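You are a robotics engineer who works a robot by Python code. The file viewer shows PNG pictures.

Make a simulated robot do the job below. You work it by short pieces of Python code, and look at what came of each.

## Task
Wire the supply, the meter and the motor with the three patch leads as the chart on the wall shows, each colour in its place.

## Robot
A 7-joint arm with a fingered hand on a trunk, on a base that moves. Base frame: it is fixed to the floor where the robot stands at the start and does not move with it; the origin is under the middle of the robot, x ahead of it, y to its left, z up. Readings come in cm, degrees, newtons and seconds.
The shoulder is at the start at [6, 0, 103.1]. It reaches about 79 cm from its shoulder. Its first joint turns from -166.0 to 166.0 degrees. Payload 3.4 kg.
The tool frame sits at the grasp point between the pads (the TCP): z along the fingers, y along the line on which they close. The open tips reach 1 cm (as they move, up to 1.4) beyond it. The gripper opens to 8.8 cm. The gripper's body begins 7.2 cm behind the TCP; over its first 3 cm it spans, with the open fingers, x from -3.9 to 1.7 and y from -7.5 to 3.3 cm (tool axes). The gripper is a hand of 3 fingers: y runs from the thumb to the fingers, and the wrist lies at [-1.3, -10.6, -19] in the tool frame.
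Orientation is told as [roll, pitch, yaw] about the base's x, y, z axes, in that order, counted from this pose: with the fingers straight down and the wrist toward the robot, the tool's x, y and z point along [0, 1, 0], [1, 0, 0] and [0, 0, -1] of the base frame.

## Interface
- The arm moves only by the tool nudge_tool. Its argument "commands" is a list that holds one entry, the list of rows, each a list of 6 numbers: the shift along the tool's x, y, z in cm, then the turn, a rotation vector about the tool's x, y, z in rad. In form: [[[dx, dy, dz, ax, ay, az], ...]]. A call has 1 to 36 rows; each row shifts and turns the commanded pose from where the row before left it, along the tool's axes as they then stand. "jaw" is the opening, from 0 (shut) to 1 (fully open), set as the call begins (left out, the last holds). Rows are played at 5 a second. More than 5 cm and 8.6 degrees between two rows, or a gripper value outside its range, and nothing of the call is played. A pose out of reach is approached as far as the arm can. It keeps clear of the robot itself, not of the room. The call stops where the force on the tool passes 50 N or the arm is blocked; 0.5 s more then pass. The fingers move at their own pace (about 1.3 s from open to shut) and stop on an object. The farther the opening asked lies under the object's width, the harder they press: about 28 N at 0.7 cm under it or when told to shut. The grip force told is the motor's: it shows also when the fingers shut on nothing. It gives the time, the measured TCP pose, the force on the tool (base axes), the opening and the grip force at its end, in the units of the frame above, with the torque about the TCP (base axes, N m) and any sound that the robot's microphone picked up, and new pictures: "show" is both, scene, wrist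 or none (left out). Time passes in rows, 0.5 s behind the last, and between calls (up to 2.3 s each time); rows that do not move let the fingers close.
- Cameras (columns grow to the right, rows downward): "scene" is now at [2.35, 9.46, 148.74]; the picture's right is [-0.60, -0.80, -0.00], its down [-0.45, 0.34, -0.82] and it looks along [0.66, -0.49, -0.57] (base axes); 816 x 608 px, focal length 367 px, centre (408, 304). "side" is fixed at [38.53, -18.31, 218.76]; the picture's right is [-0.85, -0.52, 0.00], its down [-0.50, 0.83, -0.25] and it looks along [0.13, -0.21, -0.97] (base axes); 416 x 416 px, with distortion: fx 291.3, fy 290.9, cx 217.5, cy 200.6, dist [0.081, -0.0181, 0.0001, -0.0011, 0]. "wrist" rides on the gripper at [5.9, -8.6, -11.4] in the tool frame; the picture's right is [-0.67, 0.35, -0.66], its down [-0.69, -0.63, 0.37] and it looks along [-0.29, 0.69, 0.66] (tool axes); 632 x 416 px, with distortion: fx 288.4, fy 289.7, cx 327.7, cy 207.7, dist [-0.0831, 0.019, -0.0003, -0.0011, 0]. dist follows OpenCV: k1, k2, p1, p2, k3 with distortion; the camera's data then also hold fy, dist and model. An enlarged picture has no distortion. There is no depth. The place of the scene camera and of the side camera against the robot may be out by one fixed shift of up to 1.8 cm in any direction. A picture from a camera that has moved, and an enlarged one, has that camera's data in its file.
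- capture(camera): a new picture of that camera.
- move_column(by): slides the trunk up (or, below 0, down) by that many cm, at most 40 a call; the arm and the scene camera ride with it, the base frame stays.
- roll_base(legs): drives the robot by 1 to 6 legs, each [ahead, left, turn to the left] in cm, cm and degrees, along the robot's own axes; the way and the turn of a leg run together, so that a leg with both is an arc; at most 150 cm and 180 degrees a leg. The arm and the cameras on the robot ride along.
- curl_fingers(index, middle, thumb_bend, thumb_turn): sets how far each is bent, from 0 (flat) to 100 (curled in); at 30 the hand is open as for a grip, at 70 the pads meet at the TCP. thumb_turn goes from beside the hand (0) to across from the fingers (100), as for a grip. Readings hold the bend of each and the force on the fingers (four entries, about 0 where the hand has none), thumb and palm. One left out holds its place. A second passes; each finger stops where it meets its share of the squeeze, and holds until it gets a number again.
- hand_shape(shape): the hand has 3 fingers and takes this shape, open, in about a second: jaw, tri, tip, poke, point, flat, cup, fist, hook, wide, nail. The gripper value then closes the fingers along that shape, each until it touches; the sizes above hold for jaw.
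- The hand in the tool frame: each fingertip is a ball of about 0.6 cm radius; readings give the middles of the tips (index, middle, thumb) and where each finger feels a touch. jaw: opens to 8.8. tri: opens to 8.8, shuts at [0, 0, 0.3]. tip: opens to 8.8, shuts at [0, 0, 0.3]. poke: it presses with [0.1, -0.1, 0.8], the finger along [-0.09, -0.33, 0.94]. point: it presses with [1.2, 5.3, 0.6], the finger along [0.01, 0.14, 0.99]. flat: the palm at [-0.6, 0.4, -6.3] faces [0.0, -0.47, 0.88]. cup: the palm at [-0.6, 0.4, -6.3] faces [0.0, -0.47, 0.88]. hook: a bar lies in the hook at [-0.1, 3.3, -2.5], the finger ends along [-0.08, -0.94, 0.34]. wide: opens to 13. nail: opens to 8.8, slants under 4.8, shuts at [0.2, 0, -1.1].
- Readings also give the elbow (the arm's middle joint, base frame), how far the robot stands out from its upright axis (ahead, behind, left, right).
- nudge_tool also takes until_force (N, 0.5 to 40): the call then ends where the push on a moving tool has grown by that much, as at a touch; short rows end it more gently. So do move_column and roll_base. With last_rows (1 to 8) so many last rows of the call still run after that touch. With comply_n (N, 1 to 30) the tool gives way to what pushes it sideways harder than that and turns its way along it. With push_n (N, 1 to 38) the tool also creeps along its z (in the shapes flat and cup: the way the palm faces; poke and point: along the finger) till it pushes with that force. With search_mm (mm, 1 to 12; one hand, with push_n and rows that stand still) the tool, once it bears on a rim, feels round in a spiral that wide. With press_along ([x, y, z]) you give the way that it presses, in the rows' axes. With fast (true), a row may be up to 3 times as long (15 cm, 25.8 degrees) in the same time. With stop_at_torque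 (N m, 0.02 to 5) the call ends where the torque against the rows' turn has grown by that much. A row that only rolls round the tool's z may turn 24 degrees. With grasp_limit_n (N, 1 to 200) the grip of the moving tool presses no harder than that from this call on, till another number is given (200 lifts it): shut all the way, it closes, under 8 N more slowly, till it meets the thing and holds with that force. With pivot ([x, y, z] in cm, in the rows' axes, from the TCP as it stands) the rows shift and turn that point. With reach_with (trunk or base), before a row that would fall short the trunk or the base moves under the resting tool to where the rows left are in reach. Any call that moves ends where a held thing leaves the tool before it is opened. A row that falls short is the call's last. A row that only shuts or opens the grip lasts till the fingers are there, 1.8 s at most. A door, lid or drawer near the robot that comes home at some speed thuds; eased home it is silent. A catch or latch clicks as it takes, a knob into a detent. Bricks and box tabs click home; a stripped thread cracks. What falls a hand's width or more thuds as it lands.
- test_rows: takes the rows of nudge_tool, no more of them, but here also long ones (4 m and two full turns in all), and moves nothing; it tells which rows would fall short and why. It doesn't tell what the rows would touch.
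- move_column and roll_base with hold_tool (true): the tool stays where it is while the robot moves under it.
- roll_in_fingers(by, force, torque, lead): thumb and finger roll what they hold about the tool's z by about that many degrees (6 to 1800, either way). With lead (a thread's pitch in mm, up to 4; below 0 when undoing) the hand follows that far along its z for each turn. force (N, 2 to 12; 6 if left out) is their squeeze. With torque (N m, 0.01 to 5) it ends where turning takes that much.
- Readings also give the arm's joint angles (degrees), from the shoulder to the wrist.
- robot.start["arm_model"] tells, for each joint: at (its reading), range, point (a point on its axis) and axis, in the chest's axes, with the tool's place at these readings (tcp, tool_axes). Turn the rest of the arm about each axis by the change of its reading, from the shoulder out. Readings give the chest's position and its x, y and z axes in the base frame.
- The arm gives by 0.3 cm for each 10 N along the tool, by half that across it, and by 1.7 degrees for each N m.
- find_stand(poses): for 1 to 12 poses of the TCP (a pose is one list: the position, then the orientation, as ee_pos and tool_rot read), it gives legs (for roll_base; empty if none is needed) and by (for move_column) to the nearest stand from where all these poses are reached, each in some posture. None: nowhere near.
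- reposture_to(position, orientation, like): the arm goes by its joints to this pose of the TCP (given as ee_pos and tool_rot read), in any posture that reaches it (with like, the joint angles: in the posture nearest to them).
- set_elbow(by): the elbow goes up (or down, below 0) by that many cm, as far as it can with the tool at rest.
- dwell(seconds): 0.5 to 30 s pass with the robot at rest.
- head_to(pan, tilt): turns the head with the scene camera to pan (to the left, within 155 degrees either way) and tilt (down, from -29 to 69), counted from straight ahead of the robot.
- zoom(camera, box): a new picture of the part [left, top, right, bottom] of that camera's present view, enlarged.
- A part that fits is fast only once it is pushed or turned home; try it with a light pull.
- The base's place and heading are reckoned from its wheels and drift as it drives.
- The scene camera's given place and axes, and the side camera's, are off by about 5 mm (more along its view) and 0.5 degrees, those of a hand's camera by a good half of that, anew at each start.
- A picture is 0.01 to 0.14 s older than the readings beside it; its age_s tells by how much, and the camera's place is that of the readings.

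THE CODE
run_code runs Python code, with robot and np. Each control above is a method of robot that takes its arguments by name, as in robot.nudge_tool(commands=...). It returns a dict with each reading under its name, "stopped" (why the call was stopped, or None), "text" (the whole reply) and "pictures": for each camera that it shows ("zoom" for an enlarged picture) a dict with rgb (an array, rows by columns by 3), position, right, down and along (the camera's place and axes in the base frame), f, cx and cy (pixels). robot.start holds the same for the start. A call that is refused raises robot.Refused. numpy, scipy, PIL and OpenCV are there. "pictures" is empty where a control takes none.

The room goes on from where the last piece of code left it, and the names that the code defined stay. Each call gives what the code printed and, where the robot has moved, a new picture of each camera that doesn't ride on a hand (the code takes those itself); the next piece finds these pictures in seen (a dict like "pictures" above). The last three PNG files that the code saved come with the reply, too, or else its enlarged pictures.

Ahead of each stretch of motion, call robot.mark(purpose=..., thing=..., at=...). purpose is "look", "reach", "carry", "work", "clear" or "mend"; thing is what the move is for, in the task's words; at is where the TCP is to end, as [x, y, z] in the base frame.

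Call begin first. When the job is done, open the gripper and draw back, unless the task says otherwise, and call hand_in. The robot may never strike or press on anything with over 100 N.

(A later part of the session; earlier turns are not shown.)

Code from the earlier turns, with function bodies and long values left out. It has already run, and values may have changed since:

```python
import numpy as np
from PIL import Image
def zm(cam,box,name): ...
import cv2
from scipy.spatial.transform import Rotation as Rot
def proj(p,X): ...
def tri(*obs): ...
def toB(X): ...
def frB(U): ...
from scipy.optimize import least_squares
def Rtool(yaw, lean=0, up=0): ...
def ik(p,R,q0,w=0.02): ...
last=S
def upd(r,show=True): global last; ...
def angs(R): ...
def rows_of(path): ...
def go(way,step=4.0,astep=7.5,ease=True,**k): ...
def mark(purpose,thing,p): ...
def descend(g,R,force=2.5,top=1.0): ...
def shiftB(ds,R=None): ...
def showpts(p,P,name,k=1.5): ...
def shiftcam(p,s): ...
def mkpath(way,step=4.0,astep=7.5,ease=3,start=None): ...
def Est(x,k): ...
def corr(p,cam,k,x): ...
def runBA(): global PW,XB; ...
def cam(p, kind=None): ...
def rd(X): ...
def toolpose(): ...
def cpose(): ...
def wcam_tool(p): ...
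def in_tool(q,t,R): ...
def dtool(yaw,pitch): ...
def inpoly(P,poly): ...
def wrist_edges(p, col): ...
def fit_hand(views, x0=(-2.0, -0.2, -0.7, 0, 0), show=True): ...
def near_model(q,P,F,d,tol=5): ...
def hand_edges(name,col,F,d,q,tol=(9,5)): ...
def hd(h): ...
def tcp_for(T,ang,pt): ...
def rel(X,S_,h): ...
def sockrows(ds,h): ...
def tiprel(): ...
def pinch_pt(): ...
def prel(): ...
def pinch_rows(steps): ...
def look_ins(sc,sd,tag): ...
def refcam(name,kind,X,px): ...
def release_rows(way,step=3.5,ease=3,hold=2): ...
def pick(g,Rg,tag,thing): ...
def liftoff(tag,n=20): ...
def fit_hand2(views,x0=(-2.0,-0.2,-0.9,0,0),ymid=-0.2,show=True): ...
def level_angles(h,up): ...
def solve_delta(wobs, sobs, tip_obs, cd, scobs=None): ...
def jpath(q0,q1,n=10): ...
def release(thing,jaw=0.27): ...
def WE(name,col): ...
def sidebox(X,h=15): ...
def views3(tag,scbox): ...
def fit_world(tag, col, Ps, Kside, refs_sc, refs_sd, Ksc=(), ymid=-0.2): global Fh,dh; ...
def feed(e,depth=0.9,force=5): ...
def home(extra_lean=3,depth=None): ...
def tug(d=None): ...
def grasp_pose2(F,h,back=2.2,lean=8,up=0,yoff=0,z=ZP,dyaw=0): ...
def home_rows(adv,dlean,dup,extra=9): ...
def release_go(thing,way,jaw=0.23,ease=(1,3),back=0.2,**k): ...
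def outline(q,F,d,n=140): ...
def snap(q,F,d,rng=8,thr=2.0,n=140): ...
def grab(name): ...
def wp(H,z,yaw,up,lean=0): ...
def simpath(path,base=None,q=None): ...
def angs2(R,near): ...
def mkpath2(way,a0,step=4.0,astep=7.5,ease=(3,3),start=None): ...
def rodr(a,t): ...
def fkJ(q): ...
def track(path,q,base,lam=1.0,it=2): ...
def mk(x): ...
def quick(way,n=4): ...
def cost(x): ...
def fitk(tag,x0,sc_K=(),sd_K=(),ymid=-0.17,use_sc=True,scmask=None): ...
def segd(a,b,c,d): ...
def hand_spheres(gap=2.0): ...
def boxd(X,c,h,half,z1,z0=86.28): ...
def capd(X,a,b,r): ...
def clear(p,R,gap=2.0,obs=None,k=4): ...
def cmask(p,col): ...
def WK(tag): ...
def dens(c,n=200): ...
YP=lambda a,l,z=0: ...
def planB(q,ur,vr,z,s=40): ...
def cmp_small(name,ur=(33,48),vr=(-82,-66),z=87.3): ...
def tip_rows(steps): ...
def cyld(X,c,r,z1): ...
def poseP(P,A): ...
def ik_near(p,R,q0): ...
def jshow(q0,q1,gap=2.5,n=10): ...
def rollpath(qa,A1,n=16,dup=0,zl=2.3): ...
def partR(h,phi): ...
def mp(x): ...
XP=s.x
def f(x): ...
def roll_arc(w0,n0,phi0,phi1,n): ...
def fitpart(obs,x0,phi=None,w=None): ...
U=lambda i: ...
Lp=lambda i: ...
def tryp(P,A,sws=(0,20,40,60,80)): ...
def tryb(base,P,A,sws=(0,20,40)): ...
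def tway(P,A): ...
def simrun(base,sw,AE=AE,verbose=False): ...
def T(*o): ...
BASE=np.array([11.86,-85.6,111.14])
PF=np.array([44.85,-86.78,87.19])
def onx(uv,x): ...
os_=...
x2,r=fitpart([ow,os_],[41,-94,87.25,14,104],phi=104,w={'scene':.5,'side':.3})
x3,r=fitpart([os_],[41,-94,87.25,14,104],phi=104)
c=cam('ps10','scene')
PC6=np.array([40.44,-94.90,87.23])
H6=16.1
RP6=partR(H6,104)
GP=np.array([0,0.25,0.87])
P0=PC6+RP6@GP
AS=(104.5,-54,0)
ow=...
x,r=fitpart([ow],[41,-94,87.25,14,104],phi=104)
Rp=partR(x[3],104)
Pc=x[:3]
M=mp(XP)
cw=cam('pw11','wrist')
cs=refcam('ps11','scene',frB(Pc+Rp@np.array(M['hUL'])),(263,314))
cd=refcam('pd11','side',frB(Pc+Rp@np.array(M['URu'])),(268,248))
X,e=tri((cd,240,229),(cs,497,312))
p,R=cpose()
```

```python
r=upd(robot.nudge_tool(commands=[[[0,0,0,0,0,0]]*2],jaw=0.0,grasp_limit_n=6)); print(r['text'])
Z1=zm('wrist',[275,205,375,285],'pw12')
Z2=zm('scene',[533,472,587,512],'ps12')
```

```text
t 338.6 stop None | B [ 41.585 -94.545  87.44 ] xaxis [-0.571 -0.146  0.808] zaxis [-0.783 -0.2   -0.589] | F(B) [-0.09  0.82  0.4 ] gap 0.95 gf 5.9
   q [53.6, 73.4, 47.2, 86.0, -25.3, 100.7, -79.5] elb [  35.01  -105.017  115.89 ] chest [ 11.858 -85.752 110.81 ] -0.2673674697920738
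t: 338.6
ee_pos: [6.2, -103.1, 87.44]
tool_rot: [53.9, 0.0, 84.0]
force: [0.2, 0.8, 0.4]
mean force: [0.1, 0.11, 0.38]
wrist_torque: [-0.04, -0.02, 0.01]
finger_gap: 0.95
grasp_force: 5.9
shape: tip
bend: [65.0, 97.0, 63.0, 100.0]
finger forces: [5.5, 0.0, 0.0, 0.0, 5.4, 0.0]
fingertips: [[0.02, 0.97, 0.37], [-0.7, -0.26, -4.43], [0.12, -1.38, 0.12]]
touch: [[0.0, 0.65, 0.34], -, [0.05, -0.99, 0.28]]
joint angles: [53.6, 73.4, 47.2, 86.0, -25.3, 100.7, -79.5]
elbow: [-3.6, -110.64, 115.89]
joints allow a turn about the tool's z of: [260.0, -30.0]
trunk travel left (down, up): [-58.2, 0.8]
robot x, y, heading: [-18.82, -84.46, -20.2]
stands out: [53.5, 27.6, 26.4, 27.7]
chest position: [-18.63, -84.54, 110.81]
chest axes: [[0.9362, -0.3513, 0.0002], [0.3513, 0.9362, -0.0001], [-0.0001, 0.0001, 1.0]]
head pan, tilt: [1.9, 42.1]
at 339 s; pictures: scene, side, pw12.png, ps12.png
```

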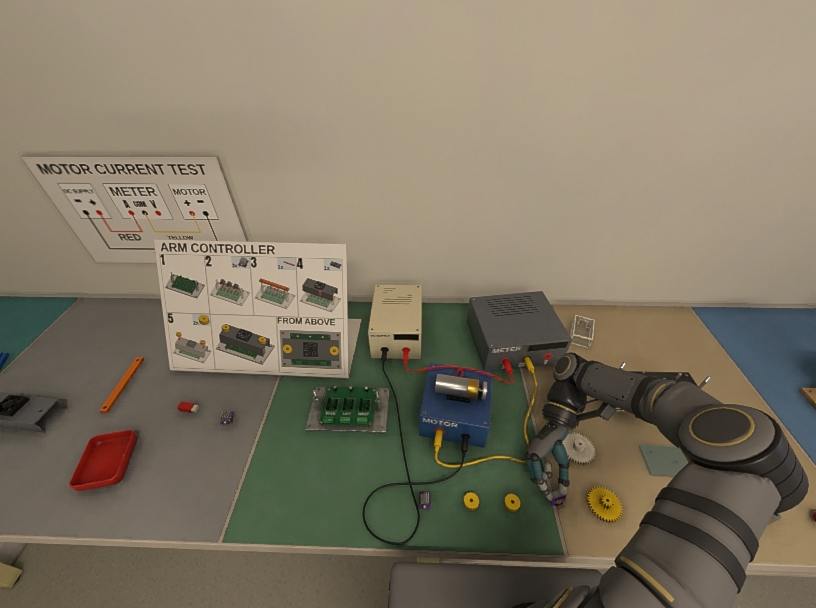

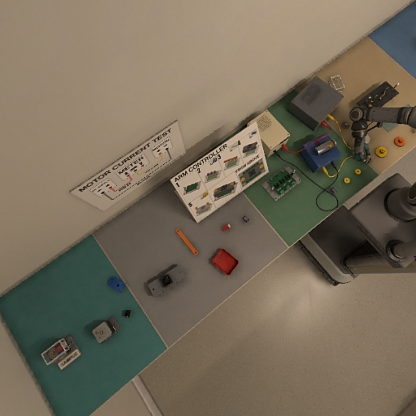

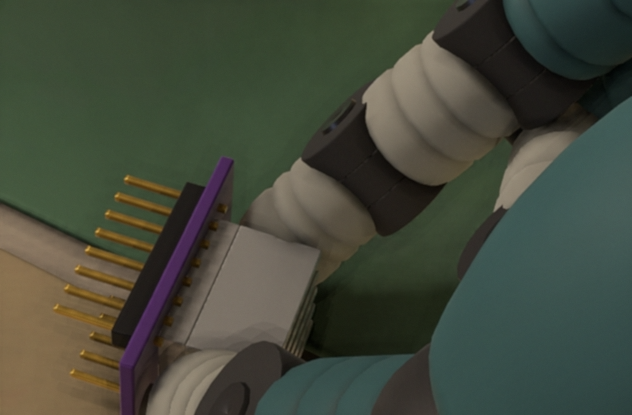

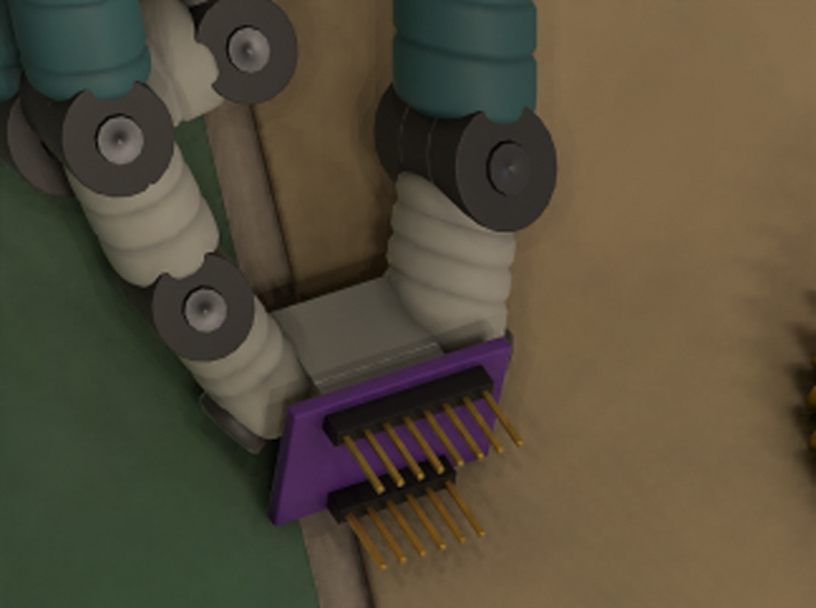

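```python
ow=('pw12','wrist',{U(1):(127,179),U(2):(118,196),U(3):(107,213),U(4):(97,231),U(5):(87,249),U(6):(77,269),U(7):(66,288),U(8):(55,307),'hUL':(320,250),'ULu':(221,157),'ULt':(234,159),'URu':(119,365),Lp(6):(72,372),Lp(5):(82,354)})
x,r=fitpart([ow],[41,-94,87.25,14,104]); print(x,r)
p,R=cpose(); RPT=R.T@partR(x[3],x[4]); PPT=R.T@(x[:3]-p)   # part in the tool frame
for t in last['touch']: 
    if isinstance(t,(list,tuple)): print('touch in part',RPT.T@(np.array(t)-PPT))
def forpart(Pc,H,phi):
    Rt=partR(H,phi)@RPT.T; return (np.array(Pc)-Rt@PPT, tuple(angs(Rt)))
pe,AE=forpart(PF,44.5,3); print(pe,AE)
a0=tuple(angs(R))
way=[(p+[0,0,1.6],a0),((p+pe)/2+[0,0,3.6],((a0[0]+AE[0])/2,-6,0)),(pe+[0,0,1.6],AE)]
path=mkpath(way,step=1.2,astep=6,ease=3); print(len(path))
q=np.array(last['joint angles'])
for pp,RR in path[1:]:
    q,e=ik(pp-BASE,RR,q)
    corners=np.array([pp+RR@(PPT+RPT@np.array([a,b,c])) for a in (-1.38,1.38) for b in (-.97,.97) for c in (-.96,1.27)])
    print(pp.round(1),angs(RR).round(0),q.round(0),'part low',corners[:,2].min().round(2),'cam',(pp+RR@[6.4,-9.7,-12.5]).round(1))
print(robot.test_rows(commands=[rows_of(path+[(pe,Rtool(*AE))])])['text'])
```

```text
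[ 40.439 -95.019  87.291  17.315 104.103] [-0.   -0.   -0.01 -0.    0.    0.    0.    0.    0.    0.01 -0.   -0.01 -0.   -0.   -0.    0.    0.01  0.    0.02  0.   -0.02  0.01  0.   -0.02 -0.    0.01 -0.   -0.
  0.  ]
touch in part [0.782 0.166 0.908]
touch in part [-0.857  0.224  0.827]
[ 44.509 -86.948  88.304] (np.float64(135.05585853185303), np.float64(47.19324306582672), np.float64(2.8746784976844673))
23
[ 41.5 -94.6  87.8] [104. -54.  -0.] [ 54.  73.  47.  87. -25. 101. -80.] part low 86.42 cam [  50.1 -102.4  100.3]
[ 41.5 -94.6  88.6] [104. -54.  -0.] [ 55.  72.  48.  87. -25. 101. -80.] part low 87.19 cam [  50.1 -102.4  101.1]
[ 41.6 -94.4  89.7] [105. -52.  -0.] [ 56.  70.  49.  90. -24. 100. -80.] part low 88.29 cam [  49.8 -102.2  102.4]
[ 41.8 -94.   90.2] [107. -46.  -0.] [ 59.  67.  52.  94. -25.  97. -83.] part low 88.84 cam [  49.  -101.9  103.5]
[ 41.9 -93.5  90.6] [109. -41.  -0.] [ 61.  64.  55.  98. -26.  94. -85.] part low 89.18 cam [  48.2 -101.6  104.2]
[ 42.1 -93.1  90.8] [110. -36.  -0.] [ 64.  63.  58. 101. -27.  91. -88.] part low 89.28 cam [  47.4 -101.4  104.7]
[ 42.3 -92.6  91. ] [112. -30.  -0.] [ 67.  61.  61. 105. -27.  88. -91.] part low 89.3 cam [  46.6 -101.3  105.1]
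[ 42.4 -92.2  91.2] [114. -25.  -0.] [ 70.  60.  64. 108. -28.  85. -94.] part low 89.29 cam [  45.8 -101.3  105.2]
[ 42.6 -91.8  91.3] [116. -19.  -0.] [ 73.  59.  67. 111. -29.  82. -97.] part low 89.26 cam [  45.  -101.4  105.2]
[ 42.8 -91.3  91.4] [117. -14.  -0.] [  77.   59.   69.  114.  -29.   79. -101.] part low 89.22 cam [  44.3 -101.5  105.1]
[ 42.9 -90.9  91.5] [119.  -8.  -0.] [  81.   59.   72.  117.  -30.   76. -104.] part low 89.16 cam [  43.7 -101.6  104.7]
[ 43.1 -90.5  91.5] [121.  -3.   0.] [  84.   60.   74.  120.  -31.   73. -108.] part low 89.07 cam [  43.1 -101.8  104.2]
[ 43.3 -90.1  91.4] [122.   3.   0.] [  88.   62.   76.  122.  -32.   71. -112.] part low 88.98 cam [  42.6 -102.1  103.6]
[ 43.4 -89.7  91.4] [124.   8.   0.] [  91.   64.   78.  124.  -32.   69. -116.] part low 88.88 cam [  42.1 -102.3  102.8]
[ 43.6 -89.3  91.3] [126.  14.   1.] [  94.   66.   79.  125.  -33.   68. -121.] part low 88.78 cam [  41.8 -102.6  101.8]
[ 43.7 -88.9  91.2] [127.  19.   1.] [  97.   69.   79.  127.  -34.   67. -125.] part low 88.67 cam [  41.6 -102.9  100.7]
[ 43.9 -88.5  91. ] [129.  25.   1.] [  99.   73.   79.  127.  -34.   66. -130.] part low 88.54 cam [  41.5 -103.1   99.5]
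[ 44.1 -88.1  90.8] [130.  30.   2.] [ 101.   76.   78.  128.  -35.   66. -135.] part low 88.4 cam [  41.5 -103.3   98.1]
[ 44.2 -87.7  90.6] [132.  36.   2.] [ 103.   80.   77.  128.  -35.   66. -141.] part low 88.23 cam [  41.5 -103.5   96.6]
[ 44.4 -87.3  90.3] [134.  42.   2.] [ 105.   84.   76.  127.  -36.   66. -146.] part low 88.02 cam [  41.7 -103.5   95. ]
[ 44.5 -87.1  90. ] [135.  45.   3.] [ 106.   87.   75.  126.  -36.   67. -150.] part low 87.87 cam [  41.9 -103.5   93.8]
[ 44.5 -86.9  89.9] [135.  47.   3.] [ 106.   88.   74.  126.  -36.   67. -152.] part low 87.78 cam [  42.  -103.5   93.2]
every row is in reach
fingertips at the last pose, as now bent (base frame): [[11.4, -96.0, 88.0], [9.3, -98.7, 91.8], [12.3, -98.2, 88.1]]
at 339 s; pictures: scene, side
```

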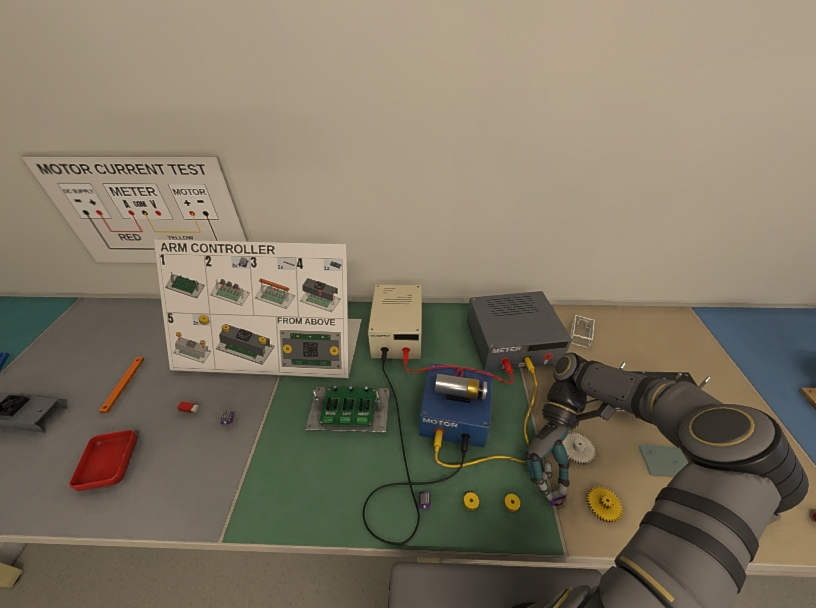

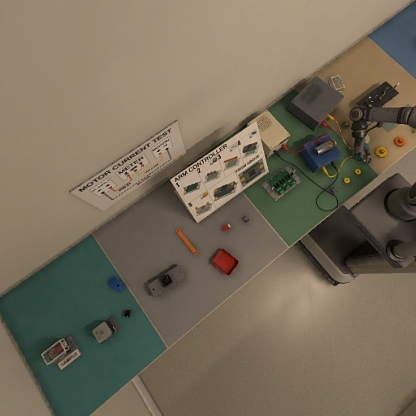

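```python
mark('mend','tipped driver board',pe)
r=upd(robot.nudge_tool(commands=[rows_of(path)])); print(r['finger forces'],r.get('touch'),angs(cpose()[1]))
Z1=zm('wrist',[275,205,375,285],'pw13')
Z2=zm('scene',[470,440,640,545],'ps13')
Z3=zm('side',[335,125,400,190],'pd13')
```

```text
t 343.4 stop None | B [ 44.441 -87.016  89.92 ] xaxis [-0.506 -0.459 -0.73 ] zaxis [ 0.492  0.542 -0.681] | F(B) [-0.928 -0.663 -0.4  ] gap 0.98 gf 5.4
   q [105.0, 88.1, 74.8, 125.7, -35.6, 67.2, -150.8] elb [  13.929 -111.844  110.84 ] chest [ 11.576 -85.739 110.85 ] -0.26535462024700607
[5.9, 0.0, 0.1, 0.0, 5.8, 0.0] [[0.0, 0.58, 0.32], None, [0.17, -1.02, 0.34]] [135.247  46.958   2.845]
at 343 s; pictures: scene, side, pw13.png, ps13.png, pd13.png
```

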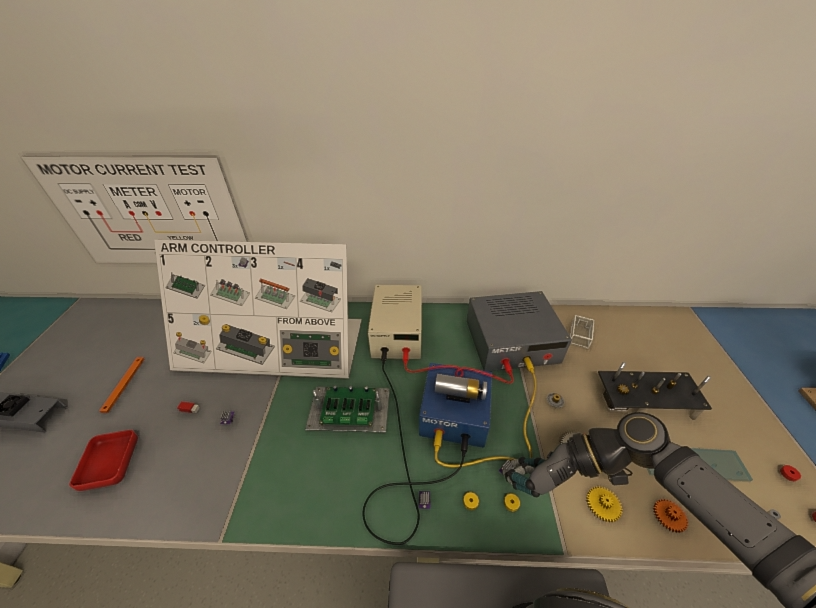

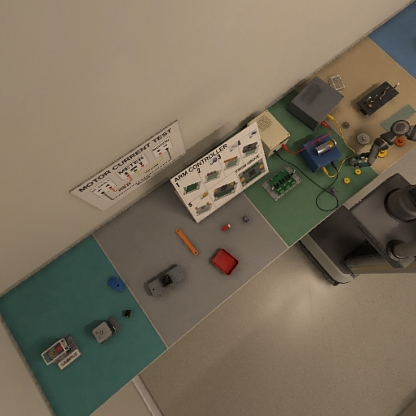

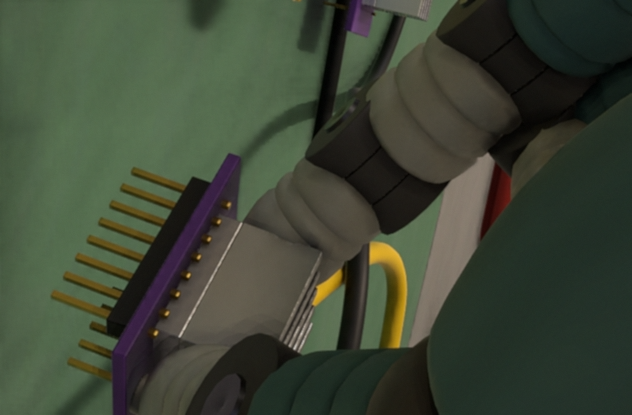

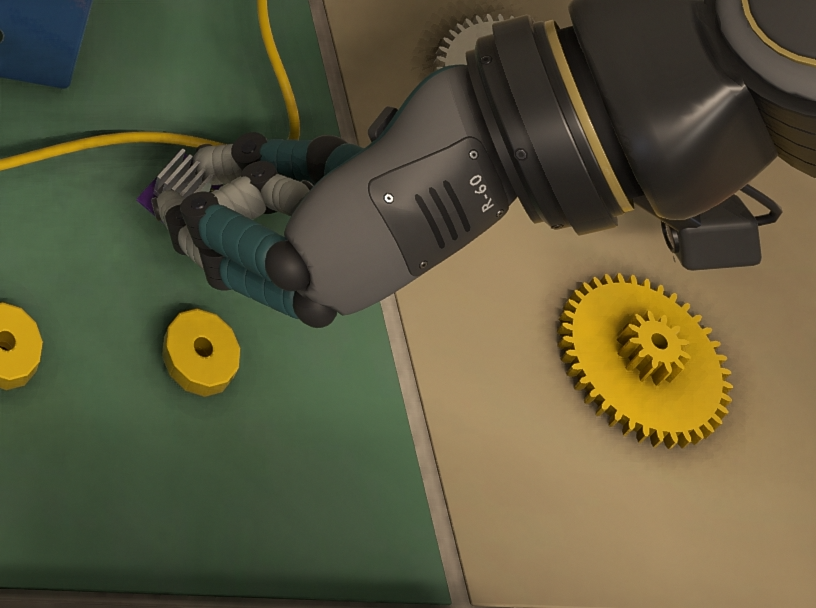

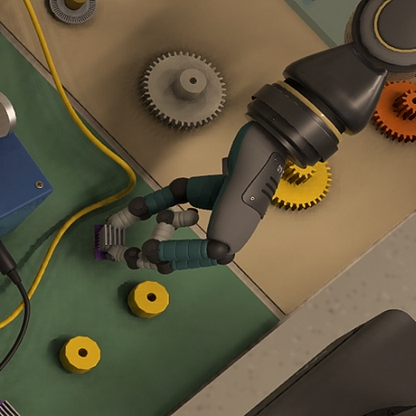

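```python
pts={U(1):(134,171),U(2):(123,187),U(3):(112,204),U(4):(101,221),U(5):(90,239),U(6):(78,257),U(7):(66,275),U(8):(54,294),'hUL':(322,253),'ULu':(229,152),'ULt':(241,156),'URu':(113,353),Lp(6):(70,361),Lp(5):(81,344),Lp(4):(92,326)}
c=cam('pw13','wrist'); M=mp(XP); p,R=cpose(); R0p=R@RPT; P0p=p+R@PPT
def f(x):
    Rr=Rot.from_rotvec(np.radians(x[3:])).as_matrix()@R0p
    return np.concatenate([proj(c,frB(P0p+x[:3]+Rr@np.array(M[k] if isinstance(k,str) else k)))-uv for k,uv in pts.items()]+[x[:3]*10])
s=least_squares(f,np.zeros(6)); print(s.x.round(2),s.fun.round(1))
Rn=Rot.from_rotvec(np.radians(s.x[3:])).as_matrix()@R0p; Pn=P0p+s.x[:3]; print(Pn,Rn)
print('L heading',np.degrees(np.arctan2(Rn[1,0],Rn[0,0])),'L elev',np.degrees(np.arcsin(Rn[2,0])),'phi',np.degrees(np.arcsin(Rn[2,1])))
for k in (U(1),U(8),Lp(1),Lp(6)): print((Pn+Rn@np.array(k)).round(2))
RPT=R.T@Rn; PPT=R.T@(Pn-p)
print(forpart(PF,44.5,2))
print('cam clearance z',(p+R@[6.4,-9.7,-12.5]))
```

```text
[-0.02  0.01  0.04  1.81  2.71 -0.65] [-0.3 -0.4  0.   0.   0.1 -0.1 -0.   0.1 -0.5 -0.2 -0.2 -0.2 -0.2  0.3 -0.5  0.3  1.3 -1.4  1.2  1.8 -1.3  1.1  0.2 -0.3 -0.1  0.5  0.1 -0.8  0.  -0.7 -0.2  0.1  0.4]
[ 44.812 -86.817  88.838] [[-0.694 -0.715  0.087]
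 [ 0.718 -0.696  0.008]
 [ 0.055  0.068  0.996]]
L heading 134.03138928079633 L elev 3.1577127601702055 phi 3.8999226578705097
[ 43.57 -86.7   87.98]
[ 44.8  -87.98  87.88]
[ 44.82 -85.83  87.87]
[ 45.7  -86.75  87.8 ]
(array([ 44.468, -86.936,  88.243]), (np.float64(135.70262430150504), np.float64(48.79666791402618), np.float64(-0.35232979155259664)))
cam clearance z [  42.003 -103.534   93.278]
at 343 s; pictures: none, as the robot has not moved
```

```python
pe,AE=forpart(PF,44.5,2.5)
mark('mend','tipped driver board',pe)
p,R=cpose(); Re=Rtool(*AE)
path=mkpath([(pe+[0,0,0.5],AE)],step=0.45,astep=2,ease=1)+[(pe+[0,0,dz],Re) for dz in (0.3,0.15,0.05,-0.05,-0.15)]
r=upd(robot.nudge_tool(commands=[rows_of(path)],until_force=2.0)); print(r['finger forces'],r.get('touch'),angs(cpose()[1]),cpose()[0],pe)
Z1=zm('wrist',[275,205,375,285],'pw14')
Z2=zm('scene',[490,455,550,500],'ps14')
```

```text
t 345.8 stop stopped in row 8: the force on the tool changed by as much as was asked; the commanded pose now lies on the row's line, as far along as the tool got | B [ 44.495 -86.847  88.25 ] xaxis [-0.469 -0.478 -0.743] zaxis [ 0.526  0.525 -0.669] | F(B) [-1.042 -0.066  1.3  ] gap 0.98 gf 6.0
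   q [105.6, 88.9, 72.4, 126.5, -39.0, 64.5, -153.4] elb [  13.977 -111.742  110.61 ] chest [ 11.567 -85.743 110.85 ] -0.26535462024700607
[6.1, 0.0, 0.0, 0.2, 5.7, 0.1] [[0.0, 0.66, 0.39], None, [-0.03, -0.81, 0.24]] [135.263  47.941  -0.279] [ 44.57  -86.798  88.234] [ 44.475 -86.93   88.247]
at 346 s; pictures: scene, side, pw14.png, ps14.png
```

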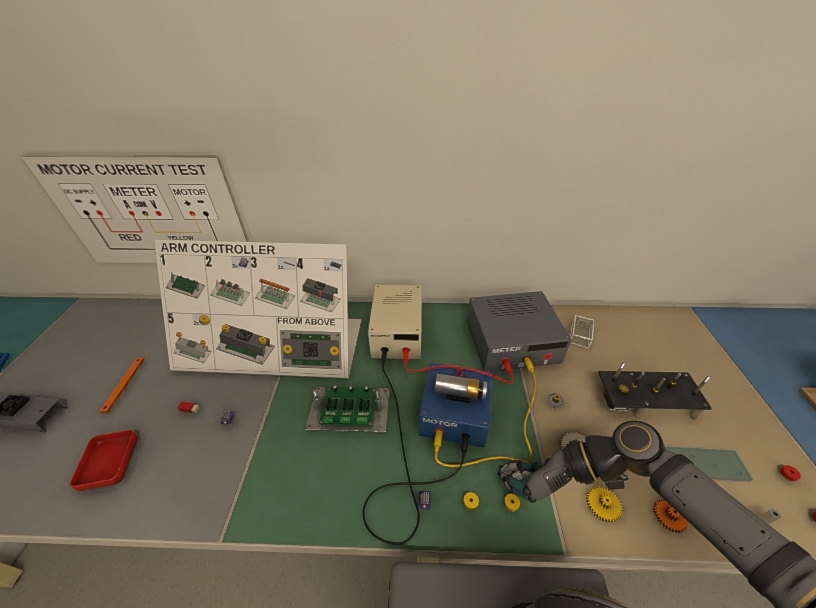

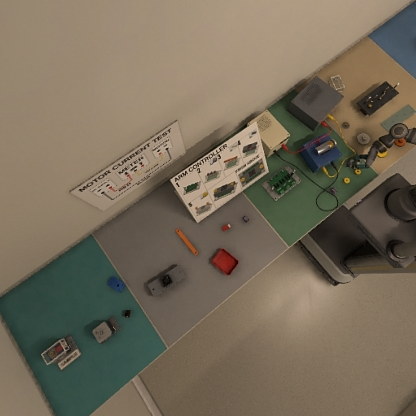

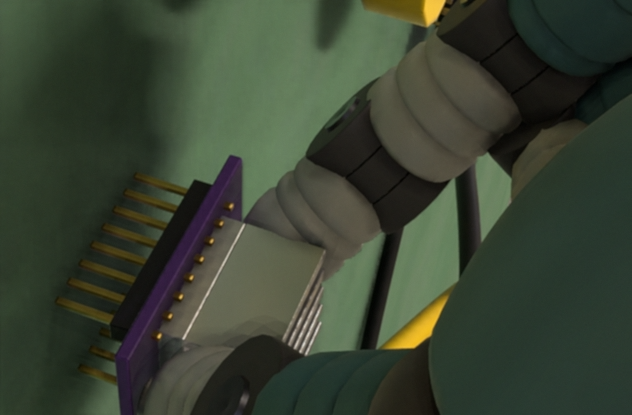

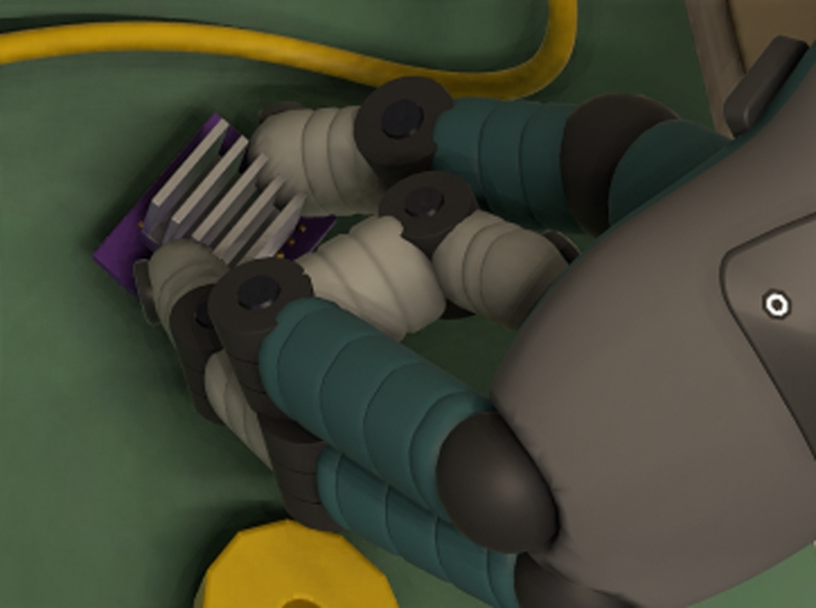

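```python
mark('clear','tipped driver board',cpose()[0]+[-3,-3,14])
r=upd(robot.nudge_tool(commands=[[[0,0,0,0,0,0]]],jaw=0.34)); print(r['finger forces'],r['fingertips'],r.get('touch'))
Z1=zm('wrist',[275,205,375,285],'pw15')
Z2=zm('scene',[490,455,550,500],'ps15')
```

```text
t 347.4 stop None | B [ 44.523 -86.837  88.22 ] xaxis [-0.469 -0.478 -0.743] zaxis [ 0.526  0.525 -0.669] | F(B) [-0.559  0.646  0.   ] gap 2.7 gf 0.1
   q [105.5, 88.9, 72.4, 126.5, -39.0, 64.4, -153.4] elb [  13.977 -111.742  110.61 ] chest [ 11.586 -85.736 110.85 ] -0.2673674697920738
[0.0, 0.0, 0.0, 0.0, 0.0, 0.1] [[-0.02, 2.11, 0.43], [-0.73, -0.36, -4.04], [-0.08, -2.28, 0.35]] None
at 347 s; pictures: scene, side, pw15.png, ps15.png
```

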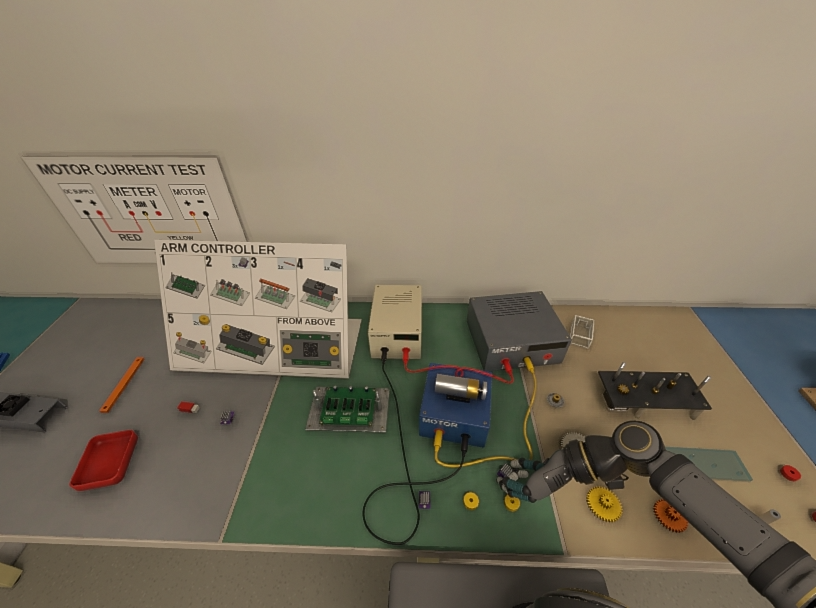

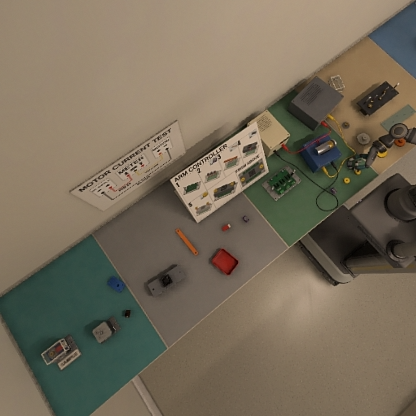

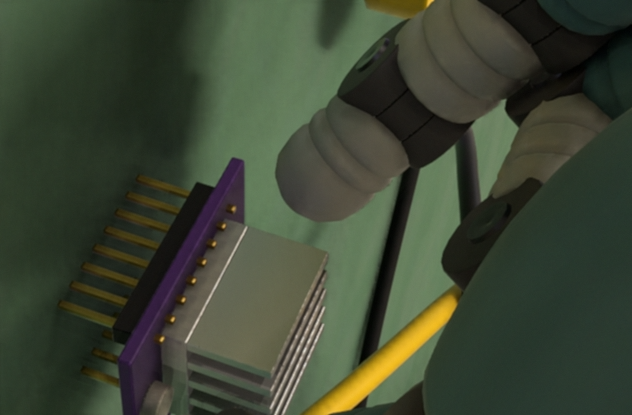

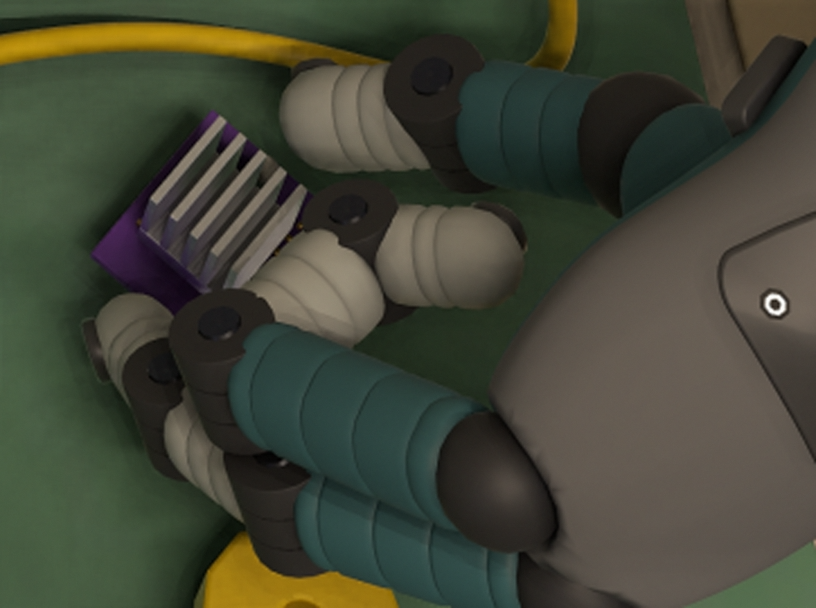

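```python
p,R=cpose(); a0=tuple(angs(R))
path1=mkpath([(p+[-0.3,-0.3,3.5],a0)],step=1.2,ease=(2,1))
END=(np.array([39.5,-96.0,108.0]),(112,15,0))
path2=mkpath([(p+[-1.2,-2.0,9],(130,38,0)),END],step=3.5,astep=7,ease=(2,3),start=path1[-1])
simpath(path1+path2[1:])
print(robot.test_rows(commands=[rows_of(path1+path2[1:])])['text'])
```

```text
[ 44.6 -86.8  88.7] [135.  48.  -0.] [ 107.   88.   73.  127.  -39.   65. -153.] 1.0 0.0 elb [  14. -111.  111.] wr [  43. -104.  102.]
[ 44.5 -86.9  89.7] [135.  48.  -0.] [ 107.   88.   74.  128.  -38.   65. -153.] 2.0 0.0 elb [  13. -111.  111.] wr [  43. -104.  103.]
[ 44.4 -87.   90.7] [135.  48.  -0.] [ 108.   87.   76.  128.  -37.   66. -152.] 2.0 0.0 elb [  13. -111.  112.] wr [  43. -104.  104.]
[ 44.3 -87.1  91.7] [135.  48.  -0.] [ 109.   86.   78.  129.  -36.   67. -151.] 2.0 0.0 elb [  13. -111.  112.] wr [  42. -104.  105.]
[ 44.1 -87.5  93.2] [134.  45.  -0.] [ 109.   84.   81.  130.  -34.   68. -148.] 4.0 0.0 elb [  13. -111.  114.] wr [  42. -104.  108.]
[ 43.6 -88.4  96.2] [131.  40.  -0.] [ 111.   78.   88.  131.  -30.   70. -141.] 7.0 0.0 elb [  12. -111.  116.] wr [  42. -104.  112.]
[ 43.  -89.6  98.9] [128.  35.  -0.] [ 113.   74.   94.  131.  -26.   73. -134.] 6.0 0.0 elb [  11. -110.  119.] wr [  42. -104.  115.]
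[ 42.3 -90.9 101.5] [124.  29.  -0.] [ 116.   70.   99.  129.  -22.   76. -128.] 6.0 0.0 elb [  11. -109.  121.] wr [  41. -104.  119.]
[ 41.4 -92.5 103.9] [120.  24.  -0.] [ 118.   66.  104.  127.  -19.   80. -123.] 5.0 0.0 elb [  10. -108.  123.] wr [  41. -105.  122.]
[ 40.5 -94.1 106.1] [116.  20.  -0.] [ 120.   63.  107.  124.  -17.   85. -119.] 4.0 0.0 elb [   9. -107.  124.] wr [  41. -106.  124.]
[ 39.8 -95.4 107.4] [113.  17.  -0.] [ 122.   61.  108.  122.  -16.   88. -116.] 3.0 0.0 elb [   9. -106.  125.] wr [  40. -107.  126.]
[ 39.5 -96.  108. ] [112.  15.  -0.] [ 123.   60.  109.  120.  -15.   90. -115.] 2.0 0.0 elb [   9. -106.  125.] wr [  40. -107.  127.]
every row is in reach
fingertips at the last pose, as now bent (base frame): [[3.6, -101.8, 107.6], [3.2, -104.3, 112.0], [3.7, -106.1, 107.6]]
at 347 s; pictures: scene, side
```

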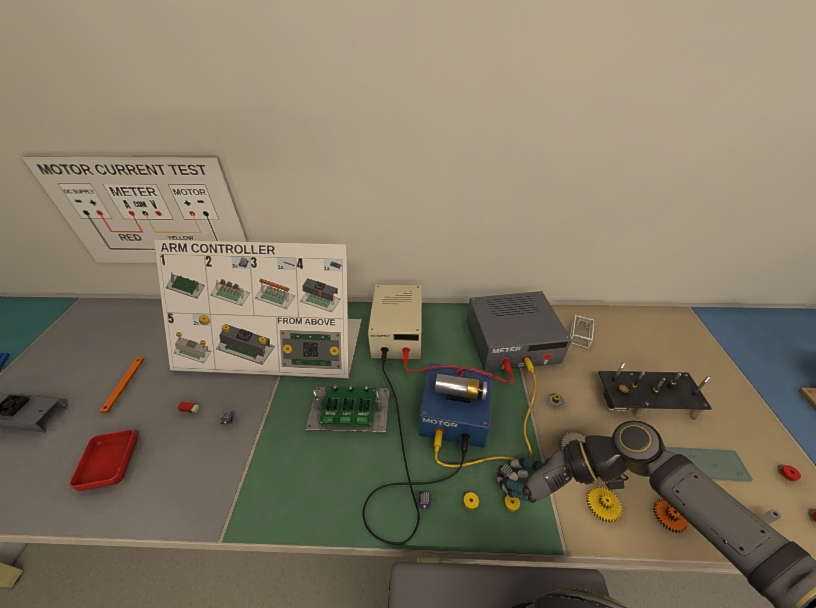

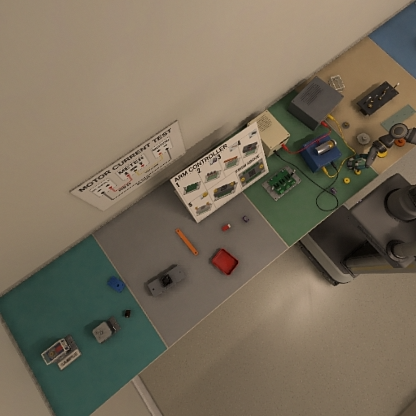

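```python
mark('clear','tipped driver board',END[0])
r=upd(robot.nudge_tool(commands=[rows_of(path1)],jaw=0.34))
if r['stopped'] is None and r['grasp_force']<1:
    r=upd(robot.nudge_tool(commands=[rows_of(path2)],jaw=1.0))
Z1=zm('scene',[410,410,560,522],'f1')
Z2=zm('scene',[350,290,590,469],'f2')
Z3=zm('side',[265,65,405,205],'f3')
```

```text
t 348.8 stop None | B [ 44.116 -87.35   91.67 ] xaxis [-0.469 -0.478 -0.743] zaxis [ 0.526  0.525 -0.669] | F(B) [ 0.01  -0.316 -0.3  ] gap 2.72 gf 0.0
   q [108.2, 86.2, 78.2, 128.8, -35.0, 67.1, -151.1] elb [  12.709 -111.774  111.75 ] chest [ 11.576 -85.739 110.85 ] -0.26535462024700607
t 351.5 stop None | B [ 39.429 -96.238 107.95 ] xaxis [-0.892 -0.364 -0.267] zaxis [ 0.245  0.106 -0.964] | F(B) [-0.316 -0.01   0.   ] gap 8.79 gf 0.1
   q [121.8, 59.6, 108.5, 119.5, -15.0, 90.0, -115.4] elb [   8.722 -105.924  124.93 ] chest [ 11.576 -85.739 110.85 ] -0.2673674697920738
at 351 s; pictures: scene, side, f1.png, f2.png, f3.png
```

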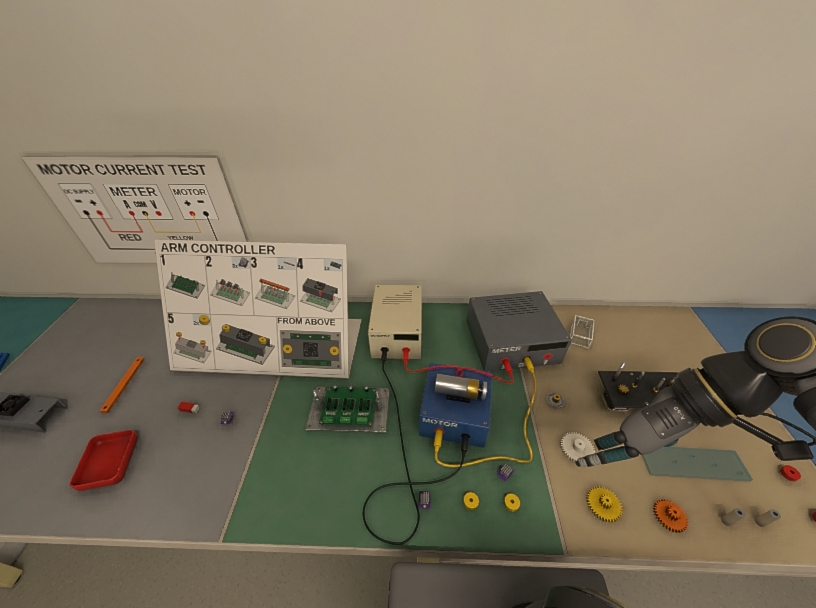

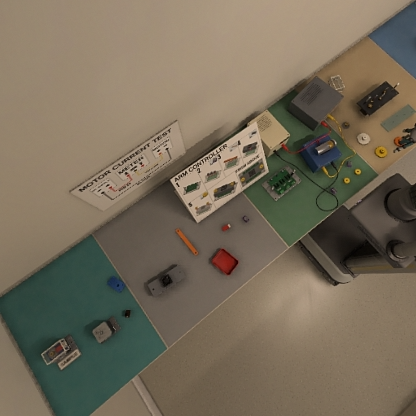

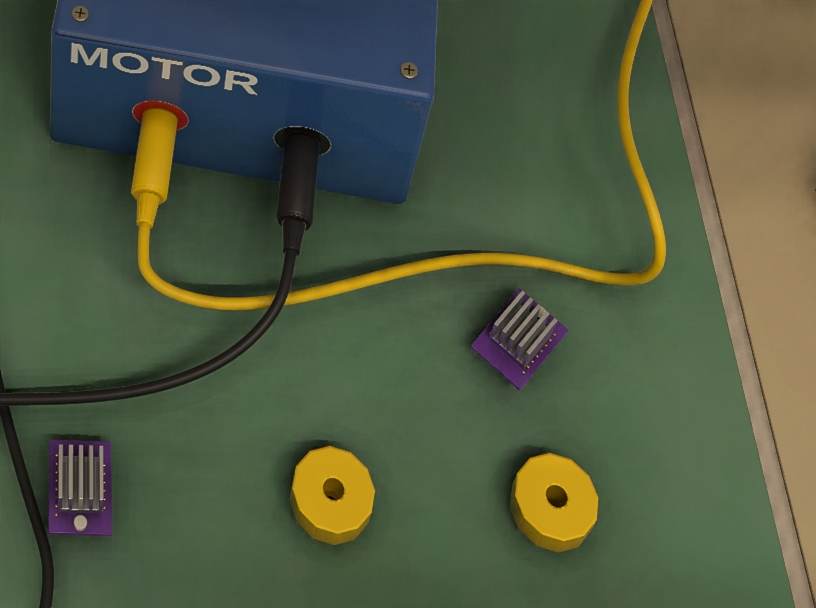

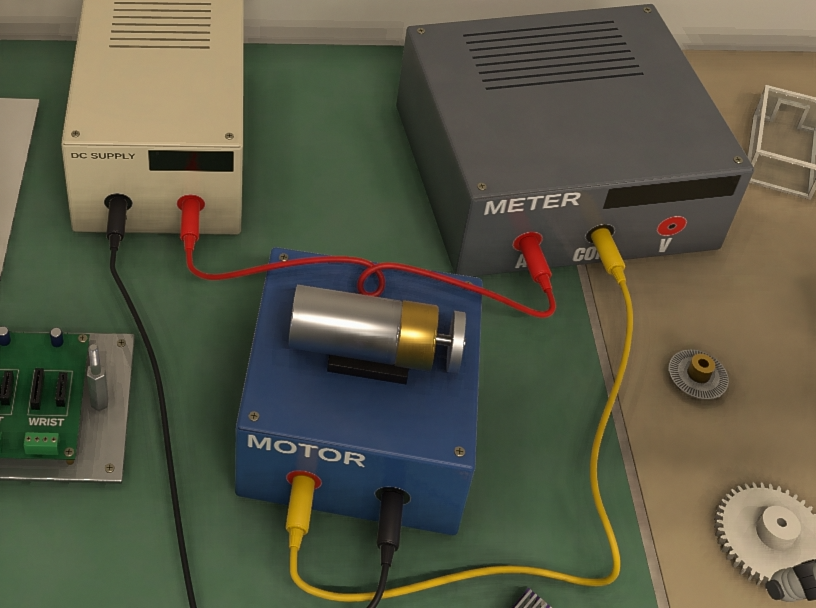

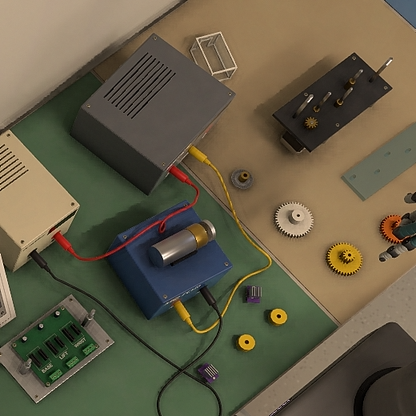

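```python
s0=robot.start['pictures']['side']['rgb'][60:230,250:416]; s1=robot.capture(camera='side')['pictures']['side']['rgb'][60:230,250:416]
Image.fromarray(np.hstack([cv2.resize(s,None,fx=4,fy=4,interpolation=cv2.INTER_CUBIC) for s in (s0,s1)])).save('cmpside.png')
zm('scene',[20,150,250,280],'chart')
try:
    cmp_small('f1',(36,53),(-92,-68))
except Exception as e: print(e)
```

```text
at 351 s; pictures: cmpside.png, chart.png
```

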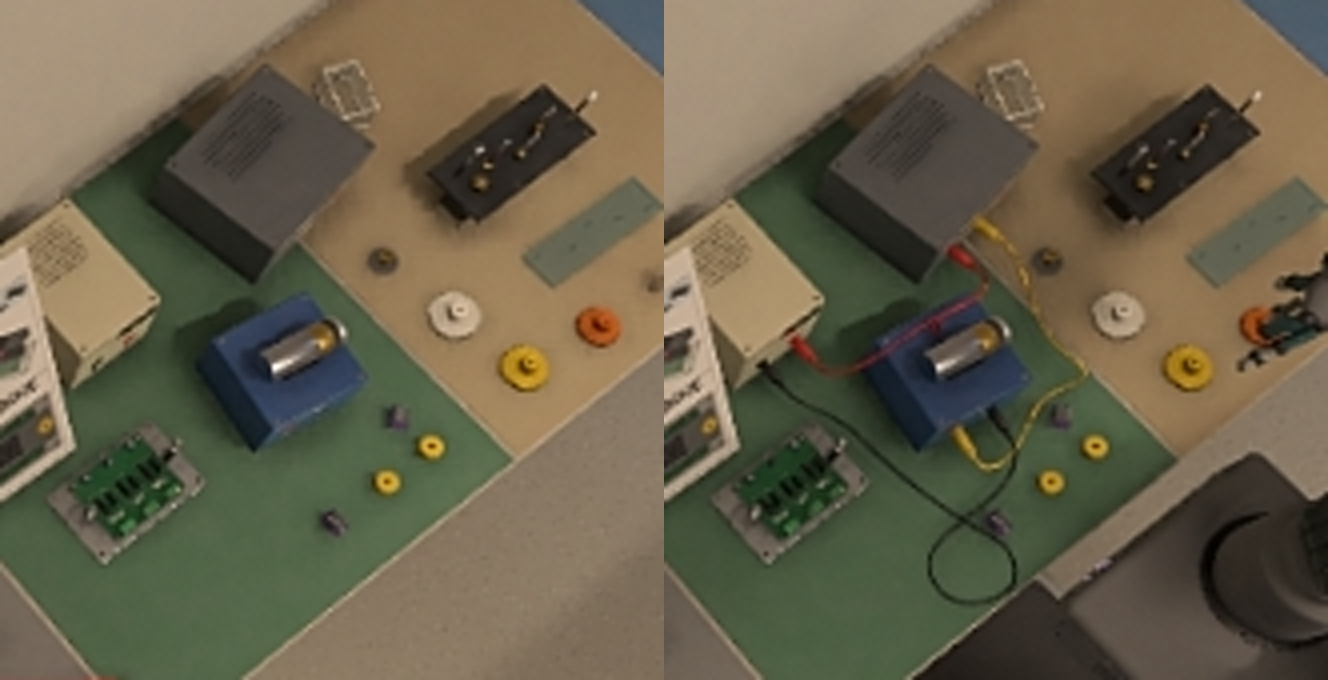

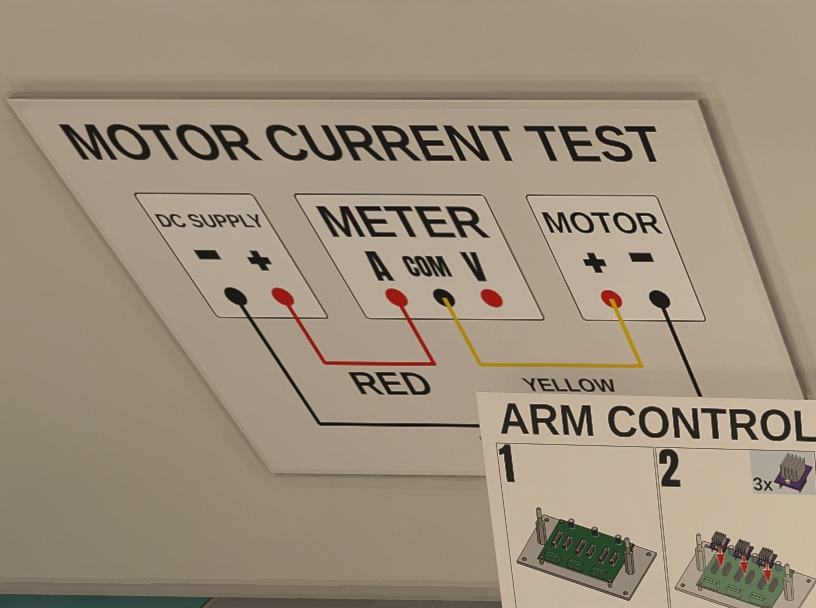

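View /tmp/cmp.png

```text
The path /tmp/cmp.png does not exist. Please provide a valid path.
```

```python
im=Image.open('cmp.png'); im.load(); im.copy().save('cmp2.png'); print(im.size)
```

```text
(2880, 680)
at 351 s; pictures: none, as the robot has not moved
```

```python
a=np.array(Image.open('cmp.png').convert('RGB'))[:,:1920]
Image.fromarray(cv2.resize(a,None,fx=0.6,fy=0.6,interpolation=cv2.INTER_AREA)).save('cmp3.png')
```

```text
at 351 s; pictures: cmp3.png
```

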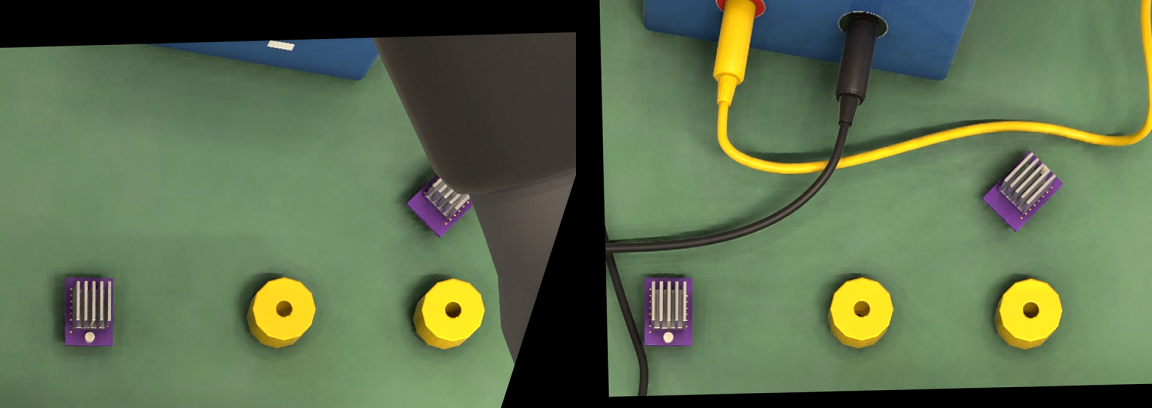

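Request:
hand_in()

```text
Handed in.
```

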